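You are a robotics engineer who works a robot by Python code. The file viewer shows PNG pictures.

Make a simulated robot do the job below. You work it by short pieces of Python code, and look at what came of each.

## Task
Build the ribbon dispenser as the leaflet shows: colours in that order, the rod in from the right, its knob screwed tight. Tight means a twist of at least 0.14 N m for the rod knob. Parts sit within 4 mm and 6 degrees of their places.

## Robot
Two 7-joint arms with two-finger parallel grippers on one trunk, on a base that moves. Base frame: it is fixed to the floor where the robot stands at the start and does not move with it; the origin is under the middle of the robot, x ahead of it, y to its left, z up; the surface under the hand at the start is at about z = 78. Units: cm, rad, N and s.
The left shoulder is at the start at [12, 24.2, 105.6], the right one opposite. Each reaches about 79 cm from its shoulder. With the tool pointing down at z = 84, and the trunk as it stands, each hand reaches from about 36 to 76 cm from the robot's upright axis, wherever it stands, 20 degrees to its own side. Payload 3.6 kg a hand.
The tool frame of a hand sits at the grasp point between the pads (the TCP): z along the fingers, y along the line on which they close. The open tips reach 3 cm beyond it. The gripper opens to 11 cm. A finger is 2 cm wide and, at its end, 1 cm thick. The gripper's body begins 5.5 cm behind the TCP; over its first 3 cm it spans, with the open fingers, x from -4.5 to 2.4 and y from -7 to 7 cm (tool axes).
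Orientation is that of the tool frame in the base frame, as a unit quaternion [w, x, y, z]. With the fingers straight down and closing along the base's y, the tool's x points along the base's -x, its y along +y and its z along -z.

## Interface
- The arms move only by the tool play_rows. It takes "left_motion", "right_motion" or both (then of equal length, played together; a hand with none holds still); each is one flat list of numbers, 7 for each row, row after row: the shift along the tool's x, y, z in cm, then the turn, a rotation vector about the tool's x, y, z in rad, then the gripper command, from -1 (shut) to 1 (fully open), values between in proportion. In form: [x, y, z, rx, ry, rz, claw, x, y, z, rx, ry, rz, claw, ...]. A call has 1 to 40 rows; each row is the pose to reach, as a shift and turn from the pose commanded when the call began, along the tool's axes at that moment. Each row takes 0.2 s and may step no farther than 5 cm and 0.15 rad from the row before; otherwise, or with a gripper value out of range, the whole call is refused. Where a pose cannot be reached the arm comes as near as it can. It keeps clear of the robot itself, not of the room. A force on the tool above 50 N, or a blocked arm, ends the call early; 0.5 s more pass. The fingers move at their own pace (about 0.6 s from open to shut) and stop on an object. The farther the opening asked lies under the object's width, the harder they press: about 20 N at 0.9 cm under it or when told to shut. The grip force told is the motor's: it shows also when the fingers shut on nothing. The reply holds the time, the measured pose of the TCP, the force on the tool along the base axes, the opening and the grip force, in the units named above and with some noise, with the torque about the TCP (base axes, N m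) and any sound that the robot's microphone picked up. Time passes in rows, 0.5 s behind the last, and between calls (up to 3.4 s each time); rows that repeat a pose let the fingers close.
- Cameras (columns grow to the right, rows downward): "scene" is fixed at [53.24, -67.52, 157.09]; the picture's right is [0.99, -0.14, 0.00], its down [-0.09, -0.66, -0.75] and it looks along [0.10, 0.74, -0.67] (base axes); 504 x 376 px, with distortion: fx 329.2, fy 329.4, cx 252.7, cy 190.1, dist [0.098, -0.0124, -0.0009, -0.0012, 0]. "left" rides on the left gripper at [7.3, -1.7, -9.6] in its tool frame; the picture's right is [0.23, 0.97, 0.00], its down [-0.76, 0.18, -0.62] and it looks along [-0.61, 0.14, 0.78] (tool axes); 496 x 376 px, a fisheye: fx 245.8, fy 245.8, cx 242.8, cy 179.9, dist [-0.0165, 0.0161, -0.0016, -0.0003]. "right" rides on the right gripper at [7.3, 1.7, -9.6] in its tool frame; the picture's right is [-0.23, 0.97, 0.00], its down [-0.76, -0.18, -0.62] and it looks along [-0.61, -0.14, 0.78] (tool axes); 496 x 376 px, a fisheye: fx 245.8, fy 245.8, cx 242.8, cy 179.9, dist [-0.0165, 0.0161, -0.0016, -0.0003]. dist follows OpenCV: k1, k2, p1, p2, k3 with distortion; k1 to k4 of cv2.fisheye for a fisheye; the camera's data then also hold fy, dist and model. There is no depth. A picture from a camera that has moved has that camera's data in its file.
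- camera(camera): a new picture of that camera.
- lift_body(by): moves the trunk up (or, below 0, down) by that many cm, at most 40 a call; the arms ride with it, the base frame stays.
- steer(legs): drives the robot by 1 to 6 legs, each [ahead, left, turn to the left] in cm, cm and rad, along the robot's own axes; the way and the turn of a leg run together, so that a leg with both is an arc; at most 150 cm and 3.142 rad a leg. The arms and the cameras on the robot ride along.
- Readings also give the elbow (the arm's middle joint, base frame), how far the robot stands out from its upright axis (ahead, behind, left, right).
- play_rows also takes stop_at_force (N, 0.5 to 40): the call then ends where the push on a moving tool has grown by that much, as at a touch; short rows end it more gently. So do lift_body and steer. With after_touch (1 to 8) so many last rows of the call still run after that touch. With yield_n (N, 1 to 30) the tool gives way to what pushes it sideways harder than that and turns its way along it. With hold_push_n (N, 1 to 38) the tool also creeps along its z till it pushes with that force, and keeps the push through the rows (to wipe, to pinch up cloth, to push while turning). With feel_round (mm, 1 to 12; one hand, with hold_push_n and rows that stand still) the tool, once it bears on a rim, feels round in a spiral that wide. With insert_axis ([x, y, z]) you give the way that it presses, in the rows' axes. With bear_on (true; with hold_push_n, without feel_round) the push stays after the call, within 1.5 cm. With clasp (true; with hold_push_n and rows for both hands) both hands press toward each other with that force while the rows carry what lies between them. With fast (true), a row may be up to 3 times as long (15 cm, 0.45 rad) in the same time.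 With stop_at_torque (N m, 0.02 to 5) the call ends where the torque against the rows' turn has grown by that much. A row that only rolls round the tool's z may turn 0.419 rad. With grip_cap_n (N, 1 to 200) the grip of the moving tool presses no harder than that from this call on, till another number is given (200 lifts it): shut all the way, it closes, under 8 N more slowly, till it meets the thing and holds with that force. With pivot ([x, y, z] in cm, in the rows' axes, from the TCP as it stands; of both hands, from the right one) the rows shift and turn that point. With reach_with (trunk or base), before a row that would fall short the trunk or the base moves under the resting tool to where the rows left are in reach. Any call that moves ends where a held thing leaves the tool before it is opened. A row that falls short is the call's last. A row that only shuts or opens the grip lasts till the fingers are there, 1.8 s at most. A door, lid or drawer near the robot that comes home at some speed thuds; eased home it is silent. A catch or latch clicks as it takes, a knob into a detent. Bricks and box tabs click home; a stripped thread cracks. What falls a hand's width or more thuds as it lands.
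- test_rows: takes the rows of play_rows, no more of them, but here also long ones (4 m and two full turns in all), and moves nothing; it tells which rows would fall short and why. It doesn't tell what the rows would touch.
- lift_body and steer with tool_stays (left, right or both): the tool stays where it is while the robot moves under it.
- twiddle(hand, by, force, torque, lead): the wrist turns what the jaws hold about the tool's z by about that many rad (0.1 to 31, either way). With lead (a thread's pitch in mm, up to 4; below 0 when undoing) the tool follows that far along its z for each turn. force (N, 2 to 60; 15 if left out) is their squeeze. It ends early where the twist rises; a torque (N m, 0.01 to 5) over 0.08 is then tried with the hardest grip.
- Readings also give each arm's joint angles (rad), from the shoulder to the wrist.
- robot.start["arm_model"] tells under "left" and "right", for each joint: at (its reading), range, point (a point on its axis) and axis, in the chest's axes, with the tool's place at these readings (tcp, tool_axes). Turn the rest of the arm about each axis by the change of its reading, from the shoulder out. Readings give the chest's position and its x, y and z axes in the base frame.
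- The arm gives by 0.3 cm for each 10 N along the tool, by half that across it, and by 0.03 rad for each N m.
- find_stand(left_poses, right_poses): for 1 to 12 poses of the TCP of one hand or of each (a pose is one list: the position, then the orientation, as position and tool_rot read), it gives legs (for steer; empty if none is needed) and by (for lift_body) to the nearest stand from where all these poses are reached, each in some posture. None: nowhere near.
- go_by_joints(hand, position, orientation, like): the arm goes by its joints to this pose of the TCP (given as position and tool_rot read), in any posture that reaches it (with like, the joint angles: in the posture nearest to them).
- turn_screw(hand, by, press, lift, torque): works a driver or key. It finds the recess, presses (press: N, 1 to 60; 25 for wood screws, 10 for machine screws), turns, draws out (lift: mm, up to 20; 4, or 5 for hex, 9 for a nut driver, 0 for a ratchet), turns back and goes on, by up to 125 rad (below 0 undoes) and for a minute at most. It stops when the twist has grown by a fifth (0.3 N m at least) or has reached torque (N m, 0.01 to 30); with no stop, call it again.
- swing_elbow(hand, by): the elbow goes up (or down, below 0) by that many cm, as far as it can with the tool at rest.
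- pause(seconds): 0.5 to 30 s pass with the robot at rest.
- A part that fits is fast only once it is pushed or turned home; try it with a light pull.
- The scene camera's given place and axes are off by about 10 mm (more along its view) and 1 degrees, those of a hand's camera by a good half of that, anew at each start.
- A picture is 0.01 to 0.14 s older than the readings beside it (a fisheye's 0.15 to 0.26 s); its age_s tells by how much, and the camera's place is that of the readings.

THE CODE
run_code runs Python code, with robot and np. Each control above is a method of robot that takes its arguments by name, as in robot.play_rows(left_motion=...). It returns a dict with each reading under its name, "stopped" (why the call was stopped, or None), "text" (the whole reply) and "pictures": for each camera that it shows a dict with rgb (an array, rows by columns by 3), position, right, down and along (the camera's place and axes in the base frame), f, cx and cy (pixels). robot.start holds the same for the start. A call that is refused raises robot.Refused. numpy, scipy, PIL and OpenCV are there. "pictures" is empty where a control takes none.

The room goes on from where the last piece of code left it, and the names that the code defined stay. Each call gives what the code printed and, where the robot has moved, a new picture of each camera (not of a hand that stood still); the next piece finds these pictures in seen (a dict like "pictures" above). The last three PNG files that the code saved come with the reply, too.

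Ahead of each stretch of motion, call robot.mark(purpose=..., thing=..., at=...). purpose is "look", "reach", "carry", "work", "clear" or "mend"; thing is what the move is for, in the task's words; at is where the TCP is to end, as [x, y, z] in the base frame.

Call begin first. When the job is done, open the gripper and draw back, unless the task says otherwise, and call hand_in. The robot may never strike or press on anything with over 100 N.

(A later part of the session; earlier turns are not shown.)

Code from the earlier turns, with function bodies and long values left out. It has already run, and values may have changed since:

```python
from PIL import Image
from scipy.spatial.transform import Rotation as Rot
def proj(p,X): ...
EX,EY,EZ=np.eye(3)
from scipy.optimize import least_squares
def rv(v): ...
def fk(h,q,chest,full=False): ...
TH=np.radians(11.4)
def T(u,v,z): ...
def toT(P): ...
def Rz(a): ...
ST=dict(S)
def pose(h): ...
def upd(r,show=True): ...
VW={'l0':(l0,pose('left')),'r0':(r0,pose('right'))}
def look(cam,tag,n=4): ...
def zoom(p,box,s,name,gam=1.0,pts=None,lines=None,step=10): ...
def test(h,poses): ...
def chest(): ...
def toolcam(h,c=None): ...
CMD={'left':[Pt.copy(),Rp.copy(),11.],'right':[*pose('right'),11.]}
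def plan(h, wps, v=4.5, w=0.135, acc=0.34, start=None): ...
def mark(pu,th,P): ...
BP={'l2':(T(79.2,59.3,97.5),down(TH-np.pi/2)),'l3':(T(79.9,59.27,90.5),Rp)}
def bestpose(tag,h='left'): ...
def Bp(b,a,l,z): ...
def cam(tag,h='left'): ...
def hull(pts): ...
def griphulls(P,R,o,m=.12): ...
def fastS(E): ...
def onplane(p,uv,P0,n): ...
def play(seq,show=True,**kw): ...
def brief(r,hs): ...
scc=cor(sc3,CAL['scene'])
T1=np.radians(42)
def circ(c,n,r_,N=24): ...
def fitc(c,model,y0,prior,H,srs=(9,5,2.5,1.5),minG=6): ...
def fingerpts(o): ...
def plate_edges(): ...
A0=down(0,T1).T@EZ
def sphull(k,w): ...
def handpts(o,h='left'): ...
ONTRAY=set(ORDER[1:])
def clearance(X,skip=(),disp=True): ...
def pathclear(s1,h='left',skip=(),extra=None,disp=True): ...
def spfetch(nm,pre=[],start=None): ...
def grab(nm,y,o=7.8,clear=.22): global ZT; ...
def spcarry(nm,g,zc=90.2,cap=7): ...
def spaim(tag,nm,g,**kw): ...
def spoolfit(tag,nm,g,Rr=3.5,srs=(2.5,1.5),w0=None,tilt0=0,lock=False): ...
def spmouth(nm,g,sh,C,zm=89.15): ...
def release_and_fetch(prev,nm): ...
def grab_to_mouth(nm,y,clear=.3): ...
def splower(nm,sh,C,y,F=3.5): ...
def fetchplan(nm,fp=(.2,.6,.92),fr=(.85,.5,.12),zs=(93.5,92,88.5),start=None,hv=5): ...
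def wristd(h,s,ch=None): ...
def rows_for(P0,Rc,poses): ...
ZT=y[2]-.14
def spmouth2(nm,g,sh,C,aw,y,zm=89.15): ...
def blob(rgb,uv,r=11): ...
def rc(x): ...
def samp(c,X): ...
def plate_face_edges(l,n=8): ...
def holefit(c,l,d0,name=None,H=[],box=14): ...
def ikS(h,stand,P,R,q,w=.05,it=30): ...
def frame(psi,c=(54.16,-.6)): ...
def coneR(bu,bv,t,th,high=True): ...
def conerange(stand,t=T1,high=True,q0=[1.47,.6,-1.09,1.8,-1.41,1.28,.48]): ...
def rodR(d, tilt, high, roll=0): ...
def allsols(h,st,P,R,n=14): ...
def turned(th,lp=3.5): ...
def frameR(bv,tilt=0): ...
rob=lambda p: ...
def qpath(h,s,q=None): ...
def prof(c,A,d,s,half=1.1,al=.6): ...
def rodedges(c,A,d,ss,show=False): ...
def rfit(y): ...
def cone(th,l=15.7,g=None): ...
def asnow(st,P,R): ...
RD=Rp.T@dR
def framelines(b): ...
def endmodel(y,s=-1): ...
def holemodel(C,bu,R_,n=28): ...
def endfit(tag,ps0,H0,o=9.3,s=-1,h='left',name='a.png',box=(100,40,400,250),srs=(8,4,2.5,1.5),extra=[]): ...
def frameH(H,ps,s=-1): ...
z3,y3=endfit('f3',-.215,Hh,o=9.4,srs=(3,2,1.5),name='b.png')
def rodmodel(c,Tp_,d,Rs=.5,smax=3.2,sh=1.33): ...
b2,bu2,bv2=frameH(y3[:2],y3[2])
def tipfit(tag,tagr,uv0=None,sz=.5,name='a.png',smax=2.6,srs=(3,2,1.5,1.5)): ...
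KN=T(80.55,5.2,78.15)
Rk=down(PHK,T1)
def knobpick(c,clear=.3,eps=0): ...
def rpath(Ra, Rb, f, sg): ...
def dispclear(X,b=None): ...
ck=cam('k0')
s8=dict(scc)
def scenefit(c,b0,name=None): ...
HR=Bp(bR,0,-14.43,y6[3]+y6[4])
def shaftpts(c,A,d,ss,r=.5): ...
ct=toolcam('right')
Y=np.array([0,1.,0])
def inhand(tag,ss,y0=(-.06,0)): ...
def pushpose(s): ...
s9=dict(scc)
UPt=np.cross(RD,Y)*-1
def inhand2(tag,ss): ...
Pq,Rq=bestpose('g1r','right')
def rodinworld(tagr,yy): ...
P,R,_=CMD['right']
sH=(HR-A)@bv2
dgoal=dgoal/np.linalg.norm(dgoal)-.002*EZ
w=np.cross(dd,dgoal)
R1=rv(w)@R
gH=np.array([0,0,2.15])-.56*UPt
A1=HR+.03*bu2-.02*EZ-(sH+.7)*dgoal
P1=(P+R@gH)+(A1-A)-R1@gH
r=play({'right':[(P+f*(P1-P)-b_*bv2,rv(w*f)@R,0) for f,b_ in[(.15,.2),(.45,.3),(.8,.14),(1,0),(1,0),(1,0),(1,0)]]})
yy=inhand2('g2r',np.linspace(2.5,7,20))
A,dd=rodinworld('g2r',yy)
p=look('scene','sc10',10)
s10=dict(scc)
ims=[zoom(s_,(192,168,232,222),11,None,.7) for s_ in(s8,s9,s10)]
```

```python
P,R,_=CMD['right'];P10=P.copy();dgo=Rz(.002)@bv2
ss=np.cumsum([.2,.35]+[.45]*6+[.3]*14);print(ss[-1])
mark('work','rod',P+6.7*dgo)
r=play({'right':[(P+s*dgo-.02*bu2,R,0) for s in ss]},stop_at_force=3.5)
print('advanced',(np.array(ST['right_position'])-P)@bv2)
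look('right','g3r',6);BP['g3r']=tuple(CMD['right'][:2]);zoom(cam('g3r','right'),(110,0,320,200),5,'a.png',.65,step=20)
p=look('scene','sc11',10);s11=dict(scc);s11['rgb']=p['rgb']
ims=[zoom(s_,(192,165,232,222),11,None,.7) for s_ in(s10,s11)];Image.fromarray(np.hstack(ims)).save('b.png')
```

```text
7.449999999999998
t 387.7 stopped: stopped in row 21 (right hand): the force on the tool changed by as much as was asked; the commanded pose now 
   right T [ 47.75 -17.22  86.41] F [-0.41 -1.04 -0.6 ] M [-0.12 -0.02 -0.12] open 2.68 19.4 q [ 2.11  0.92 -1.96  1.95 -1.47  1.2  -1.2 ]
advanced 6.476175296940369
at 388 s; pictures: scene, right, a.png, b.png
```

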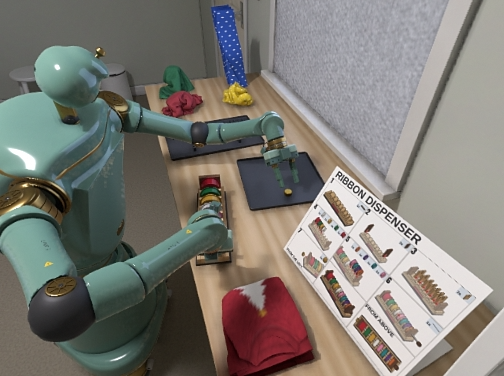

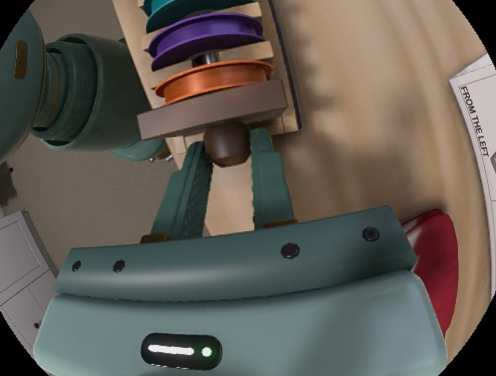

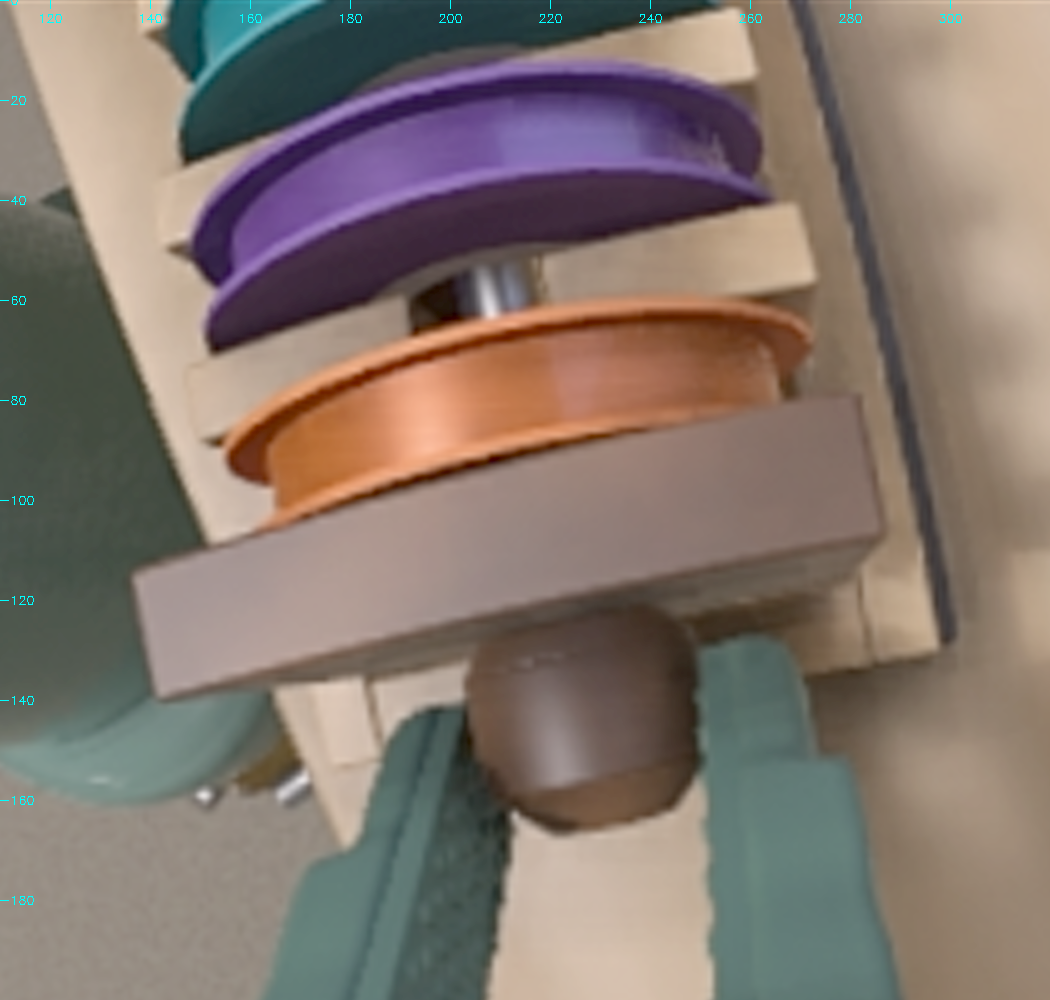

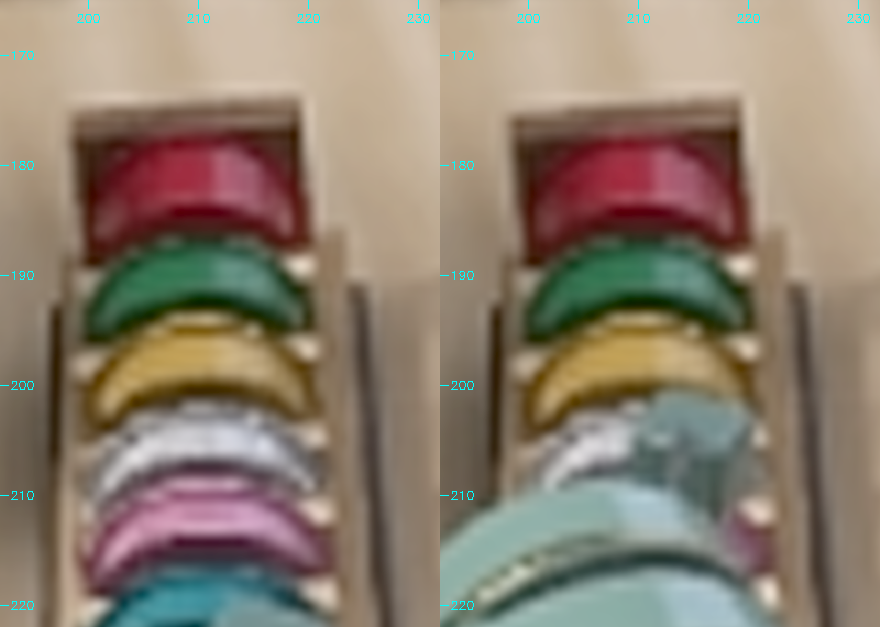

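```python
def knobmodel(c,C,ax,R_,H,h1,Rt,ch=.2,near=True):
    # C: centre of the collar's face, ax: from there to the knob's back
    v=c['position']-C;v=v-(v@ax)*ax;v/=np.linalg.norm(v);w=np.cross(ax,v);X=[];D=[]
    def arc(h,r,ths):
        for t in ths: X.append(C+h*ax+r*(np.cos(t)*v+np.sin(t)*w));D.append(.02*(-np.sin(t)*v+np.cos(t)*w))
    arc(H,Rt,np.linspace(2.2,4.08,10));arc(H-ch,R_,np.linspace(-1.1,1.1,10));arc(h1,R_,np.r_[np.linspace(-1.2,-.55,5),np.linspace(.55,1.2,5)])
    x,d=shaftpts(c,C,ax,np.linspace(h1+.25,H-ch-.15,5),R_)
    return np.r_[X,x],np.r_[D,d]
y,n,e=fitc(ck,lambda y:knobmodel(ck,np.array([y[0],y[1],ZT]),EZ,*y[2:]),[*KN[:2],1.33,2.05,.55,1.15],lambda y:[(y[3]-2.05)/.1*.5,(y[2]-y[5]-.18)/.05*.5],[],(5,3,1.5,1.5),5)
print(toT(np.array([y[0],y[1],ZT])),y[2:].round(3),n,e);yk=y
uv=proj(ck,KN+EZ)[0];Ck=np.array([y[0],y[1],ZT])
zoom(ck,(uv[0]-35,uv[1]-35,uv[0]+35,uv[1]+35),12,'a.png',.6,pts=proj(ck,knobmodel(ck,Ck,EZ,*y[2:])[0]),lines=[circ(Ck,EZ,.8,24)])
co=cam('orgrab');uv=proj(co,KN+EZ)[0];zoom(co,(uv[0]-25,uv[1]-25,uv[0]+25,uv[1]+25),14,'b.png',.6,lines=[circ(Ck,EZ,.8,24),circ(Ck+y[4]*EZ,EZ,y[2],24),circ(Ck+y[3]*EZ,EZ,y[5],24)])
```

```text
[80.57  4.67 78.18] [1.44 2.05 0.72 1.18] 30 0.22180126829799132
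at 388 s; pictures: a.png, b.png
```

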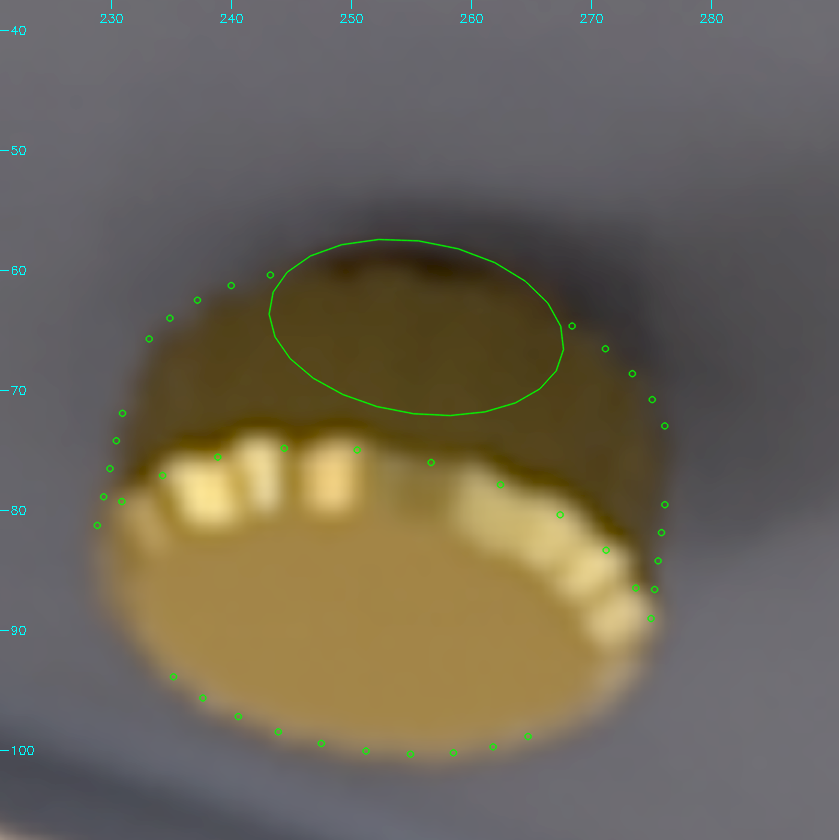

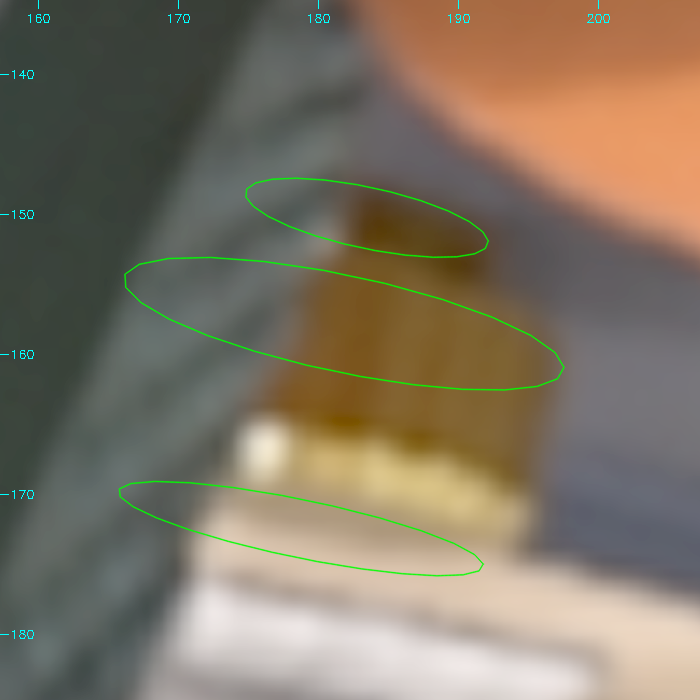

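```python
KN=T(80.57,4.83,78.3);Pk=knobpick(KN,.3,0);Pc=CMD['left'][0]+(Pk-bestpose('k0')[0])
mark('reach','rod knob',Pk)
r=play({'left':plan('left',[(Pc+2.5*EZ,Rk,4.3,1),(Pc,Rk,4.2)],v=1.2,acc=.4)+[(Pc,Rk,4.2)]})
look('left','k1',8);BP['k1']=tuple(CMD['left'][:2]);ck1=cam('k1');print(ST['left_elbow'])
y,n,e=fitc(ck1,lambda y:knobmodel(ck1,np.array([y[0],y[1],y[2]]),EZ,1.4,2.0,.68,1.15),KN,lambda y:(y-KN)/.5*.5,griphulls(*bestpose('k1'),4.2),(5,3,1.5,1.5),5)
y0,n0,e0=fitc(ck,lambda y:knobmodel(ck,np.array([y[0],y[1],y[2]]),EZ,1.4,2.0,.68,1.15),KN,lambda y:(y-KN)/.5*.5,[],(3,1.5,1.5),5)
Pq,Rq=bestpose('k1');print(toT(y),n,e,toT(y0),n0,e0,'in hand',Rq.T@(y-Pq),'planned',Rk.T@(KN-Pk))
uv=proj(ck1,y+EZ)[0];zoom(ck1,(uv[0]-70,uv[1]-50,uv[0]+70,uv[1]+50),7,'a.png',.6,pts=proj(ck1,knobmodel(ck1,y,EZ,1.4,2.0,.68,1.15)[0]),lines=[circ(y,EZ,.8,24)])
```

```text
t 389.3 stopped: 
   left T [80.49  6.21 81.52] F [ 0.71 -0.55 -0.6 ] M [-0.01  0.01  0.02] open 4.18 0.0 q [ 1.23  0.35 -0.53  1.08 -2.44  1.59  1.87]
[47.13, 44.48, 90.0]
[80.44  5.12 78.51] 23 0.5659013578969172 [80.5   4.95 78.4 ] 30 0.262049989967015 in hand [ 1.27 -0.1   2.91] planned [1.16 0.   3.22]
at 389 s; pictures: scene, left, a.png
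```

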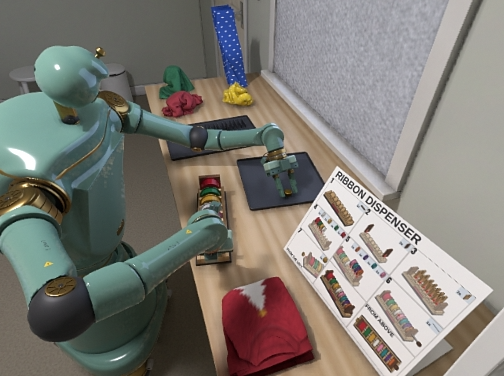

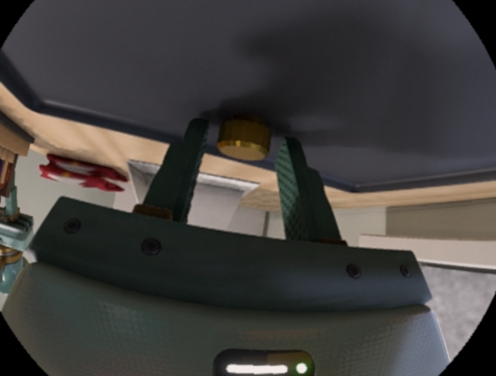

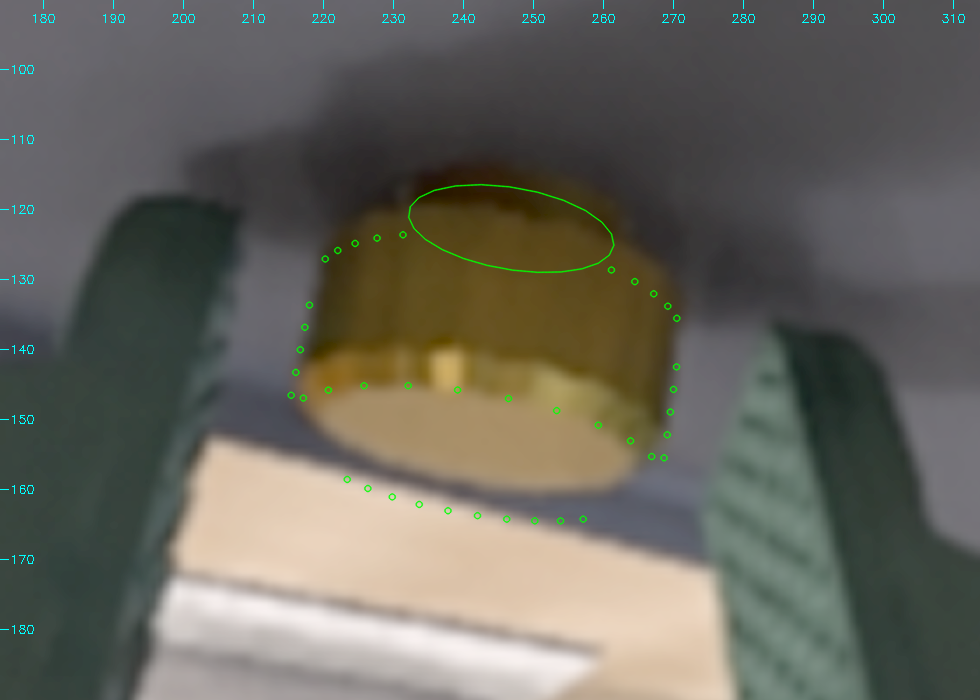

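```python
Ki=y-.22*EZ
y,n,e=fitc(ck1,lambda y:knobmodel(ck1,np.array([y[0],y[1],y[2]]),EZ,1.4,*y[3:]),[*Ki,2.0,.68,1.15,.24],lambda y:np.r_[(y[:3]-Ki)/.5*.5,(y[3]-2)/.05*.5,(y[4]-.68)/.05*.5,(y[5]-1.15)/.05*.5,(y[6]-.24)/.05*.5],griphulls(*bestpose('k1'),4.2),(2,1.5,1.5),5)
print(toT(y[:3]),y[3:],n,e,'in hand',Rq.T@(y[:3]-Pq),'planned',Rk.T@(KN-Pk));KD=y[3:].copy()
zoom(ck1,(uv[0]-70,uv[1]-50,uv[0]+70,uv[1]+50),7,'a.png',.6,pts=proj(ck1,knobmodel(ck1,y[:3],EZ,1.4,*y[3:])[0]),lines=[circ(y[:3],EZ,.8,24)])
```

```text
[80.43  5.15 78.28] [1.96 0.72 1.13 0.17] 33 0.20986606196705893 in hand [ 1.44 -0.1   3.06] planned [1.16 0.   3.22]
at 389 s; pictures: a.png
```

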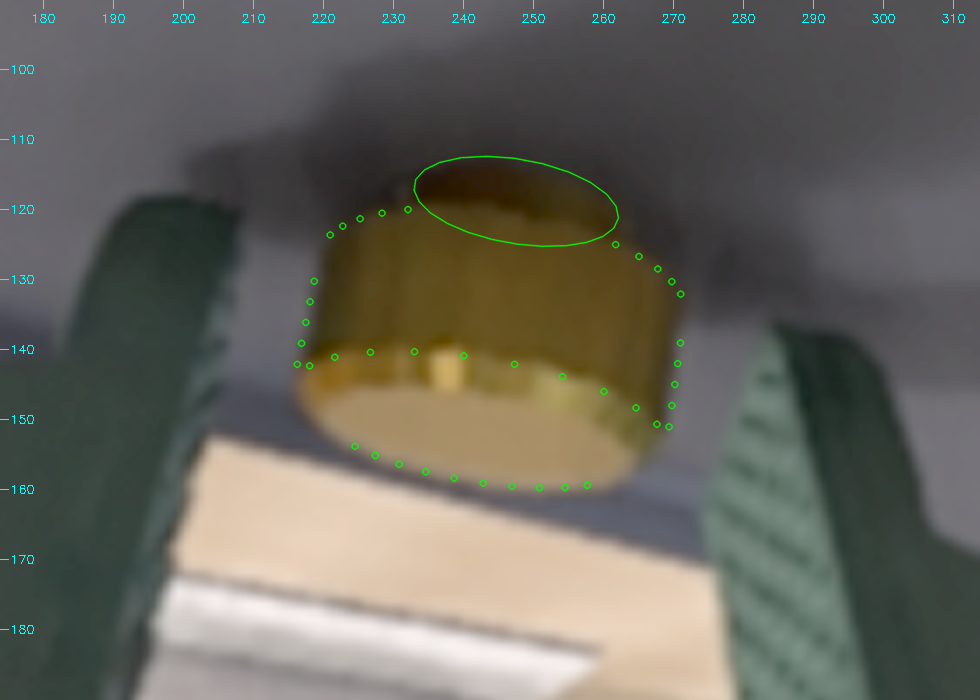

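```python
P,R,_=CMD['left'];P1=P+R@np.array([.22,-.1,-.17])
r=play({'left':[(P+.7*(P1-P),R,4.2),(P1,R,3.6)]+[(P1,R,0)]*3},grip_cap_n=200)
look('left','k2',8);BP['k2']=tuple(CMD['left'][:2]);ONTRAY.discard('knob')
ctl=toolcam('left')
def knobinhand(tag,y0,name='a.png',Rk_=None,lock=False):
    c=dict(ctl);c['rgb']=VW[tag][0]['rgb'];Rk_=Rk_ or ST['left_opening']/2+.03;y0=np.array(y0,float);vd=y0[:3]-c['position'];vd/=np.linalg.norm(vd)
    def ax(y): return rv([0,y[3],0])@A0
    m=lambda y:knobmodel(c,y[:3],ax(y),Rk_,*(KD*Rk_/1.4))
    y,n,e=fitc(c,m,y0,lambda y:np.r_[(y[:3]-y0[:3])/.4*.5,y[1]/.05*.5,(y[3]-y0[3])/.05*.5,(y[:3]-y0[:3])@vd/(.03 if lock else 1)*.5],griphulls(np.zeros(3),np.eye(3),2*Rk_+.1),(2.5,1.5,1.5),5)
    print('knob in hand',y.round(3).tolist(),n,round(e,2))
    if name: zoom(c,(195,95,295,175),9,name,.6,pts=proj(c,m(y)[0]),lines=[circ(y[:3],ax(y),.8,24)])
    return y,ax(y)
yk,axk=knobinhand('k2',[1.22,0,3.23,0])
```

```text
t 390.8 stopped: 
   left T [80.33  6.34 81.56] F [ 0.33 -0.45  0.28] M [-0.   -0.05 -0.01] open 2.74 20.1 q [ 1.22  0.36 -0.53  1.1  -2.44  1.59  1.87]
knob in hand [1.167, 0.006, 3.343, -0.007] 21 0.2
at 391 s; pictures: scene, left, a.png
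```

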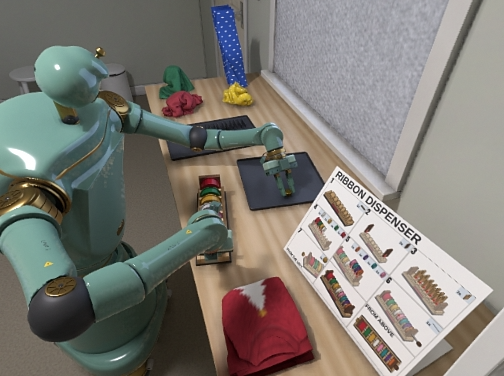

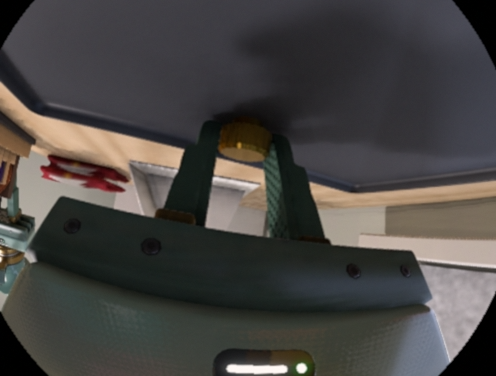

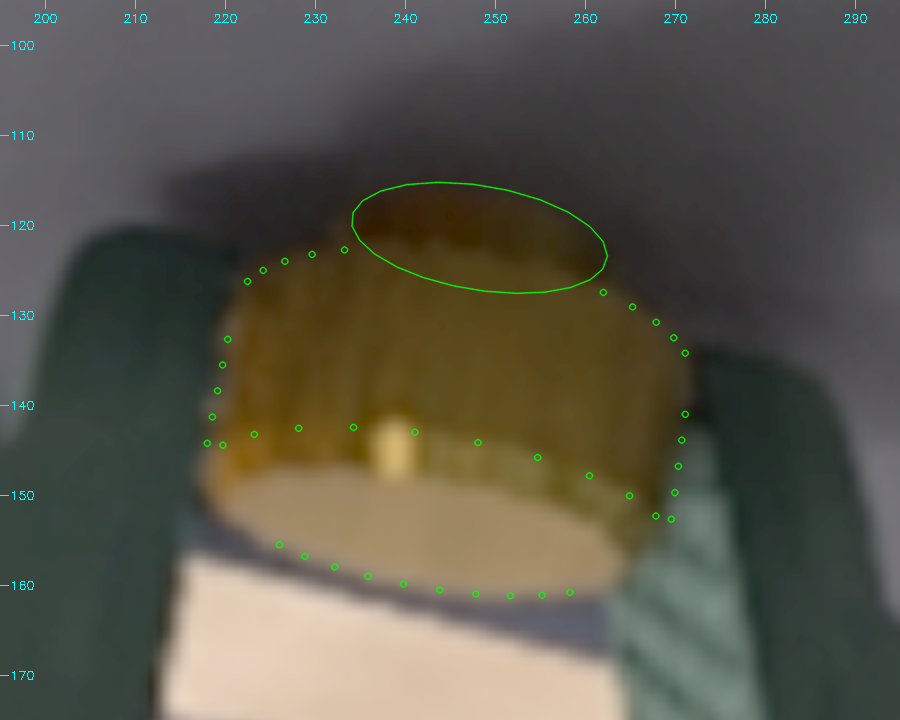

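```python
gC=np.array([1.2,0,3.27]);b2,bu2,bv2=frameH(y3[:2],-.212);HL=Bp(b2,0,14.43,83.95)
def kpose(th,gap,H=None,g=None):
    R=coneR(bu2,bv2,T1,th);return (HL if H is None else H)+gap*bv2-R@(gC if g is None else g),R
print((coneR(bu2,bv2,T1,0)@A0)@bv2)
for th in(-1.15,-1.05,-.95,0,.95,1.05,1.15):
    P_,R_=kpose(th,0);print(th,'fingers',np.round(dispclear(P_+fingerpts(3.5)[:-36]@R_.T),2),'hand',np.round(dispclear(P_+handpts(3.5)[40:]@R_.T),2))
P,R,_=CMD['left'];Ph,Rh=kpose(0,3.3);P1=P+5*EZ;Pm=kpose(0,6)[0]
mid=[P1+(Pm-P1)*f for f in(.15,.55,.95)]
for m_,z in zip(mid,(88.5,90,88.5)): m_[2]=z
wps=[(P1,R,0,2.5)]+[(m_,rpath(R,Rh,f,1),0,6) for m_,f in zip(mid,(.15,.55,.92))]+[(Ph,Rh,0)]
s1=plan('left',wps,v=3.2,w=.147,acc=.25);print(len(s1));r1=test('left',s1+[kpose(.5,2),kpose(1.05,1.5),kpose(.5,1),kpose(0,1),kpose(-.5,1),kpose(-1.05,1)])
print(qpath('left',s1)[::4].round(2));print([np.round(dispclear(p+handpts(2.8)@R_.T),1).tolist() for p,R_,o in s1[::2]])
```

```text
1.0000000000000002
-1.15 fingers [0.06 3.05] hand [5.83 1.06]
-1.05 fingers [0.07 3.05] hand [6.01 1.67]
-0.95 fingers [0.11 3.08] hand [5.98 2.31]
0 fingers [0.35 4.71] hand [6.53 7.98]
0.95 fingers [0.11 3.08] hand [5.98 2.31]
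1.05 fingers [0.07 3.05] hand [6.01 1.67]
1.15 fingers [0.06 3.05] hand [5.83 1.06]
28
left hand would fall short: row 34 (row 34: joint 4, 7 at its end (1 is at the shoulder); short by 0.2 cm and 0.14 rad; the last pose is in reach with the trunk moved by 5.0 cm; with reach_with the robot looks for a place from which the rows are in reach)
[[ 1.24  0.36 -0.54  1.11 -2.43  1.6   1.88  0.   55.17 34.6  90.17]
 [ 1.29  0.49 -0.62  1.29 -2.32  1.66  1.72  0.   55.94 37.93 92.07]
 [ 1.23  0.66 -0.65  1.55 -2.17  1.62  1.27  0.   54.74 43.34 92.03]
 [ 1.17  0.81 -0.66  1.73 -2.03  1.57  0.77  0.   53.15 47.82 92.61]
 [ 1.09  0.96 -0.64  1.91 -1.89  1.5   0.25  0.   50.91 52.16 93.62]
 [ 0.93  1.13 -0.57  2.07 -1.73  1.38 -0.31  0.   47.59 56.58 95.08]
 [ 0.78  1.26 -0.53  2.19 -1.62  1.25 -0.89  0.   45.03 59.29 96.76]]
[[14.6, 1.6], [14.7, 5.4], [13.9, 6.5], [11.1, 7.1], [10.4, 7.2], [10.9, 7.4], [10.5, 7.7], [9.2, 7.9], [6.3, 7.8], [3.9, 7.7], [3.4, 7.5], [3.8, 7.2], [4.3, 6.6], [3.8, 5.1]]
at 391 s; pictures: scene
```

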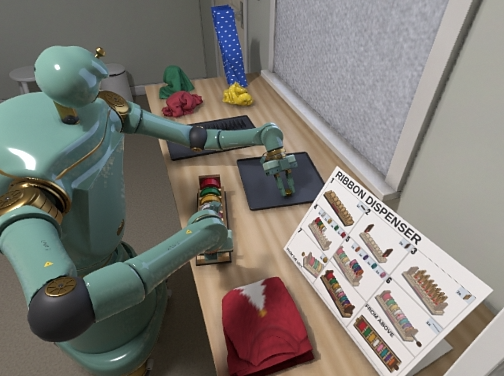

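```python
mark('carry','rod knob',kpose(0,1.3)[0])
r=play({'left':s1+[s1[-1]]})
look('left','k3',10);BP['k3']=tuple(CMD['left'][:2]);ck3=cam('k3');print(ST['left_elbow'])
zoom(ck3,(170,30,330,190),7,'a.png',.6,lines=[circ(HL,bv2,.59,20),circ(HL+1.3*bv2,bv2,.28,12),[Bp(b2,a,14.43,z) for a,z in[(-3.57,81),(-3.57,87.37),(3.57,87.37),(3.57,81),(-3.57,81)]]])
```

```text
t 396.7 stopped: 
   left T [55.52 20.43 85.4 ] F [-0.67  0.24 -1.9 ] M [0.01 0.02 0.02] open 2.74 19.3 q [ 0.62  1.21 -0.43  2.23 -1.7   1.25 -1.1 ]
[31.42, 66.68, 95.05]
at 397 s; pictures: scene, left, a.png
```

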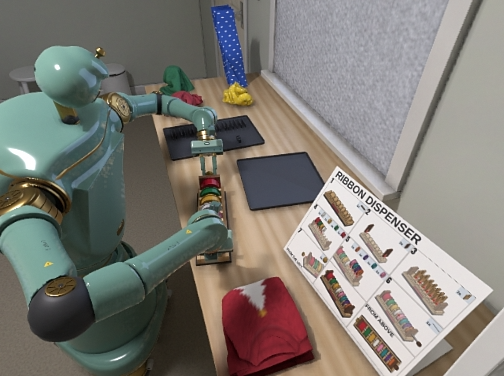

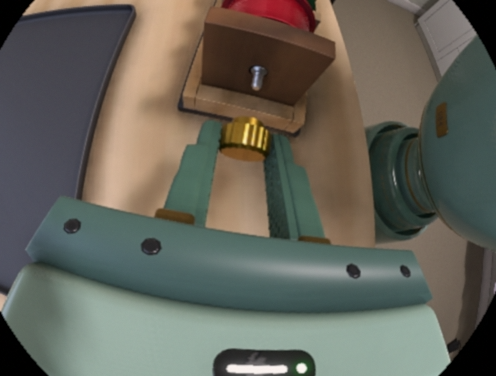

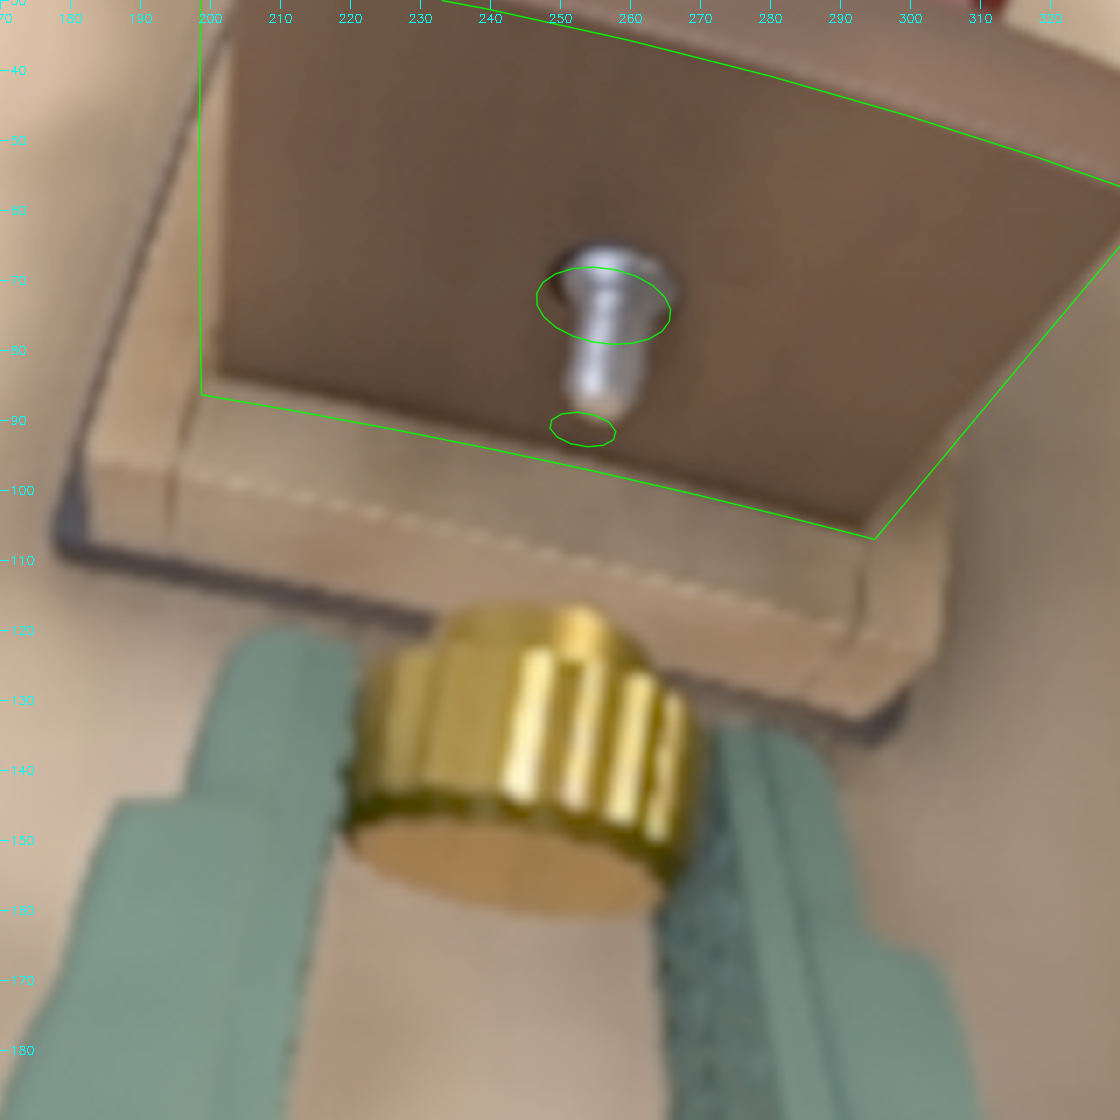

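```python
def leftfit(tag,H0,name='a.png',knob=True,srs=(3,2,1.5,1.5),ps=-.212,showgap=None):
    c=cam(tag);P,R=bestpose(tag);Hs=griphulls(P,R,ST['left_opening'])
    if knob: Hs=Hs+[hull(P+np.array(circ(gC,A0,1.0,12)+circ(gC+.5*A0,A0,1.55,12)+circ(gC+2.1*A0,A0,1.55,12))@R.T)]
    def fr(y): return frameH(toT(y[:3]),y[3],1)
    def model(y):
        b,bu,bv=fr(y);H=y[:3];p=lambda a,l,z:H+a*bu+l*bv+(z-84)*EZ
        E=[(p(-3.57,0,81.3),p(-3.57,0,87.3),12),(p(3.57,0,81.3),p(3.57,0,87.3),12),(p(-3.57,-1.37,87.37),p(3.57,-1.37,87.37),10),(p(-3.5,.09,81),p(3.5,.09,81),14)]
        Xs,D,I=fastS(E);x,d=shaftpts(c,H+y[4]*bu+y[5]*EZ,bv,np.linspace(.45,1.0,5),.28);return np.r_[Xs,x],np.r_[D,d]
    y,n,e=fitc(c,model,[*H0,ps,0,-.07],lambda y:np.r_[(y[:3]-H0)/.3*.5,(y[3]-ps)/.01*.5,y[4]/.08*.5,(y[5]+.07)/.04*.5],Hs,srs,4)
    b,bu,bv=fr(y);print('left hole',toT(y[:3]),'yaw %.3f stud off %.2f %.2f'%tuple(y[3:]),n,round(e,2))
    S_=y[:3]+y[4]*bu+y[5]*EZ;K=P+R@gC;print('collar - stud root: a,l,z',np.round([(K-S_)@e for e in(bu,bv,EZ)],2),'in tool y %.2f'%((K-S_)@R[:,1]),'axis',np.round([(R@A0)@e for e in(bu,EZ)],3))
    if name:
        uv=proj(c,y[:3])[0];zoom(c,(uv[0]-80,max(uv[1]-70,0),uv[0]+80,uv[1]+85),7,name,.6,pts=proj(c,model(y)[0]),lines=[circ(y[:3],bv,.59,20),circ(S_+1.15*bv,bv,.23,12)])
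    return y,S_
H0=onplane(ck3,np.array([[257.8,70.3]]),HL-.15*bv2,bv2)[0];print(toT(H0))
yl,S3=leftfit('k3',H0)
yk3,axk=knobinhand('k3',[*gC,0],name='b.png')
```

```text
[54.09 13.89 84.15]
left hole [54.02 13.72 83.74] yaw -0.233 stud off -0.18 -0.07 53 0.4
collar - stud root: a,l,z [0.18 3.65 0.31] in tool y -0.25 axis [-0.02  0.  ]
knob in hand [1.223, -0.037, 3.244, -0.011] 26 0.21
at 397 s; pictures: a.png, b.png
```

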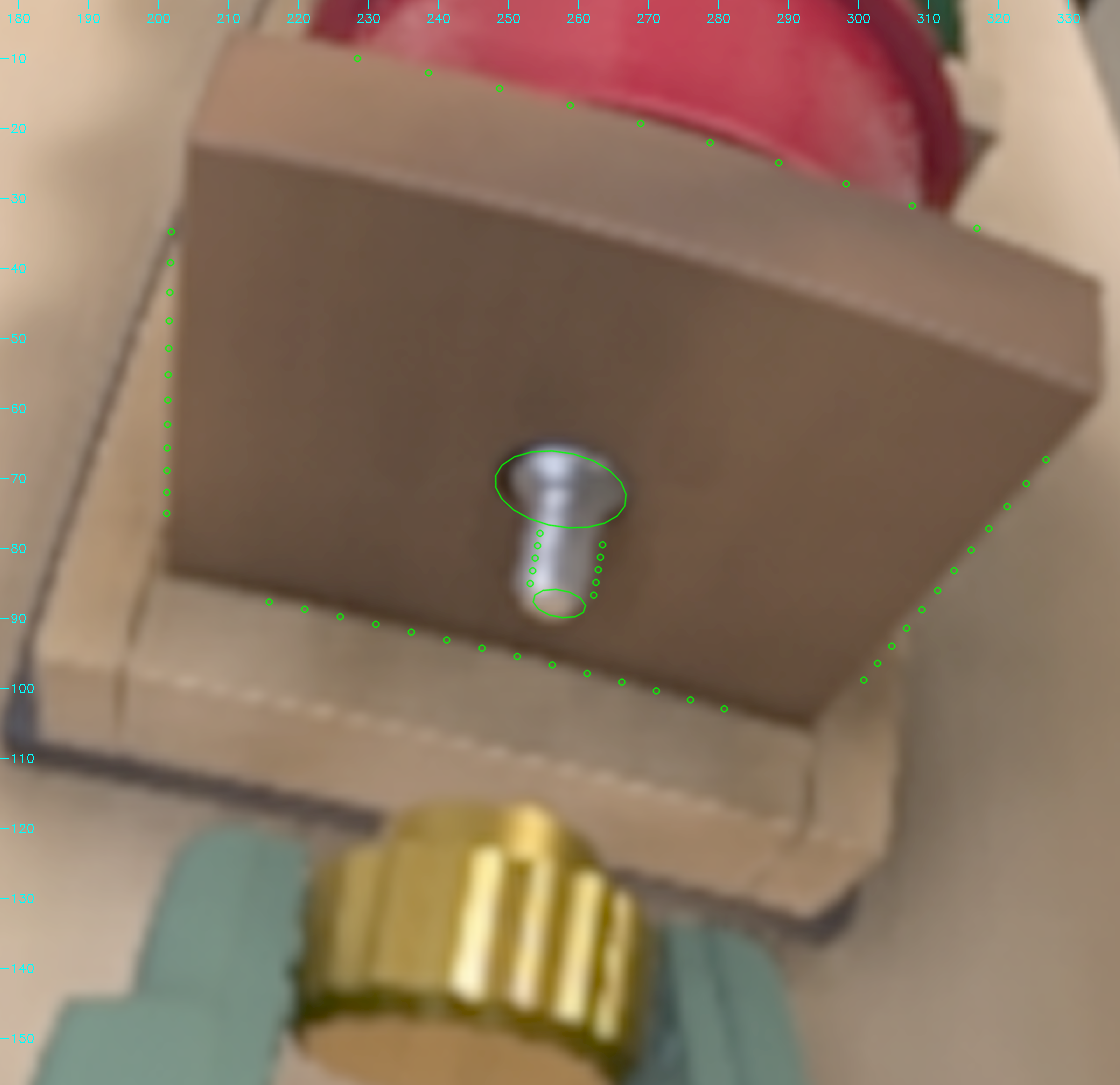

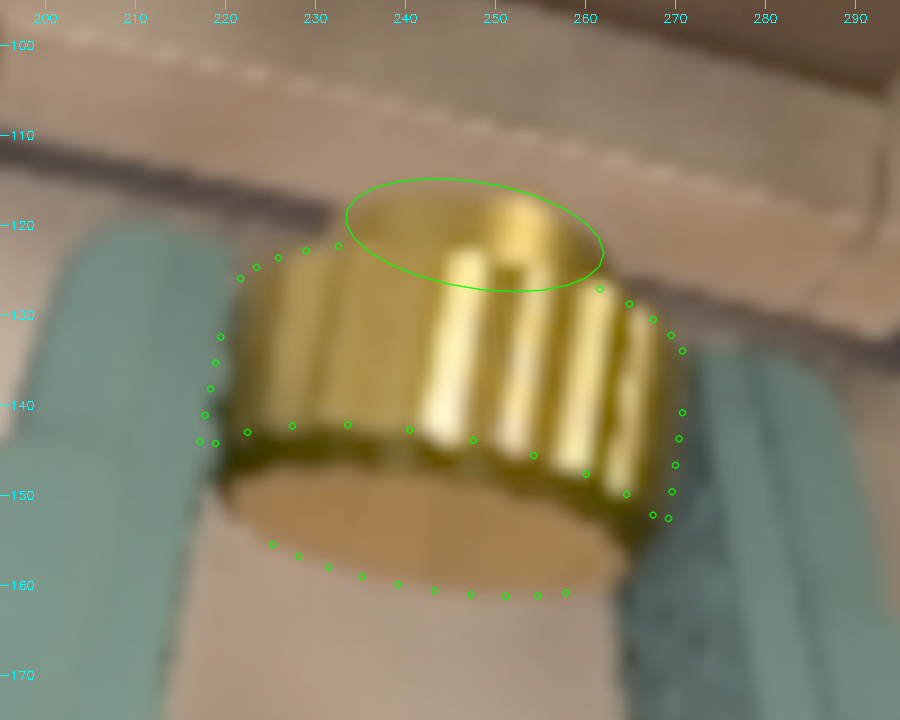

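```python
obs={(3.57,0,87.37):(204.2,21.8),(-3.57,0,87.37):(334.3,58.5),(3.57,-1.37,87.37):(210.5,7),(-3.57,-1.37,87.37):(334.6,42),(3.57,0,81):(201.3,83.5),(-3.57,0,81):(293.5,105.5),(0,0,83.97):(257.5,70.6)}
fro={(4.62,1.27,81):(182.3,95.5),(-4.62,1.27,81):(303.5,123.5),(3.64,1.27,81):(195.0,97.7),(-3.64,1.27,81):(293.2,120.5)}
def rf_(y):
    Rp_=Rz(TH+y[3])@rv([y[4],0,0]);Rf_=Rz(TH+y[5]);loc=lambda k:np.array([k[0],k[1],k[2]-83.97])
    return np.r_[(proj(ck3,np.array([y[:3]+Rp_@loc(k) for k in obs]))-np.array(list(obs.values()))).ravel(),(proj(ck3,np.array([y[:3]+Rf_@(loc(k)+[y[6],y[7],0]) for k in fro]))-np.array(list(fro.values()))).ravel(),y[6]/.05*.5,y[7]/.05*.5]
s=least_squares(rf_,[*HL,-.212,0,-.212,0,0]);print(toT(s.x[:3]),s.x[3:].round(3),s.fun.round(1));H3=s.x[:3]
zoom(ck3,(240,58,275,98),24,'a.png',.7,step=5,lines=[circ(H3,bv2,.59,20),circ(H3+1.15*bv2-.07*EZ,bv2,.22,12),circ(H3+1.08*bv2-.07*EZ,bv2,.3,12)])
```

```text
[53.96 13.61 83.57] [-0.25  0.01 -0.24  0.1   0.03] [-0.6  0.3 -0.6  0.   0.1 -0.6 -1.  -0.5  0.6 -0.6  1.2  0.5  0.   1.1 -0.2 -0.2  1.3  0.2  0.2 -0.  -0.5 -0.2  1.   0.3]
at 397 s; pictures: a.png
```

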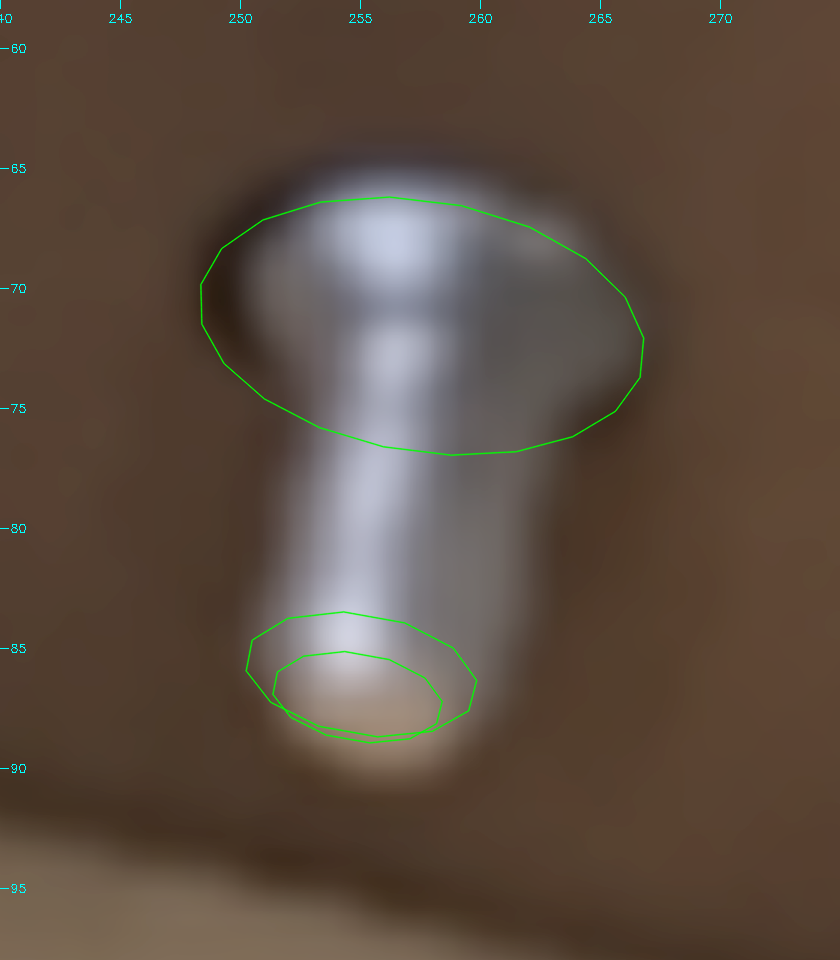

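```python
Pq,Rq=bestpose('k3');print(toT(Pq-CMD['left'][0]),Rot.from_matrix(Rq@CMD['left'][1].T).as_rotvec().round(4),Rot.from_matrix(pose('left')[1]@CMD['left'][1].T).as_rotvec().round(4))
Pf_,Rf_=fk('left',ST['left_joint angles'],chest());print(toT(Pf_-CMD['left'][0]),Rot.from_matrix(Rf_@CMD['left'][1].T).as_rotvec().round(4))
ls=[[Bp(b2,a,l,z) for a,l in[(s*a_,-16),(s*a_,l_),(0,l_)]] for s in(-1,1) for a_,l_,z in[(5.1,15.9,77.8),(4.62,15.7,81)]]+[[T(41.85,-20,77.8),T(41.85,0,77.8),T(41.85,15,77.8),T(41.85,35,77.8)]]
zoom(ck3,(100,0,400,250),3.8,'a.png',.7,lines=ls,step=20)
p=look('scene','sc12',10);s12=dict(scc);s12['rgb']=p['rgb']
ims=[zoom(s_,(186,160,240,275),8,None,.7) for s_ in(s8,s11,s12)];Image.fromarray(np.hstack(ims)).save('b.png')
```

```text
[0.01 0.01 0.02] [ 0. -0. -0.] [ 0.  0. -0.]
[ 0.08  0.11 -0.03] [ 0. -0. -0.]
at 397 s; pictures: a.png, b.png
```

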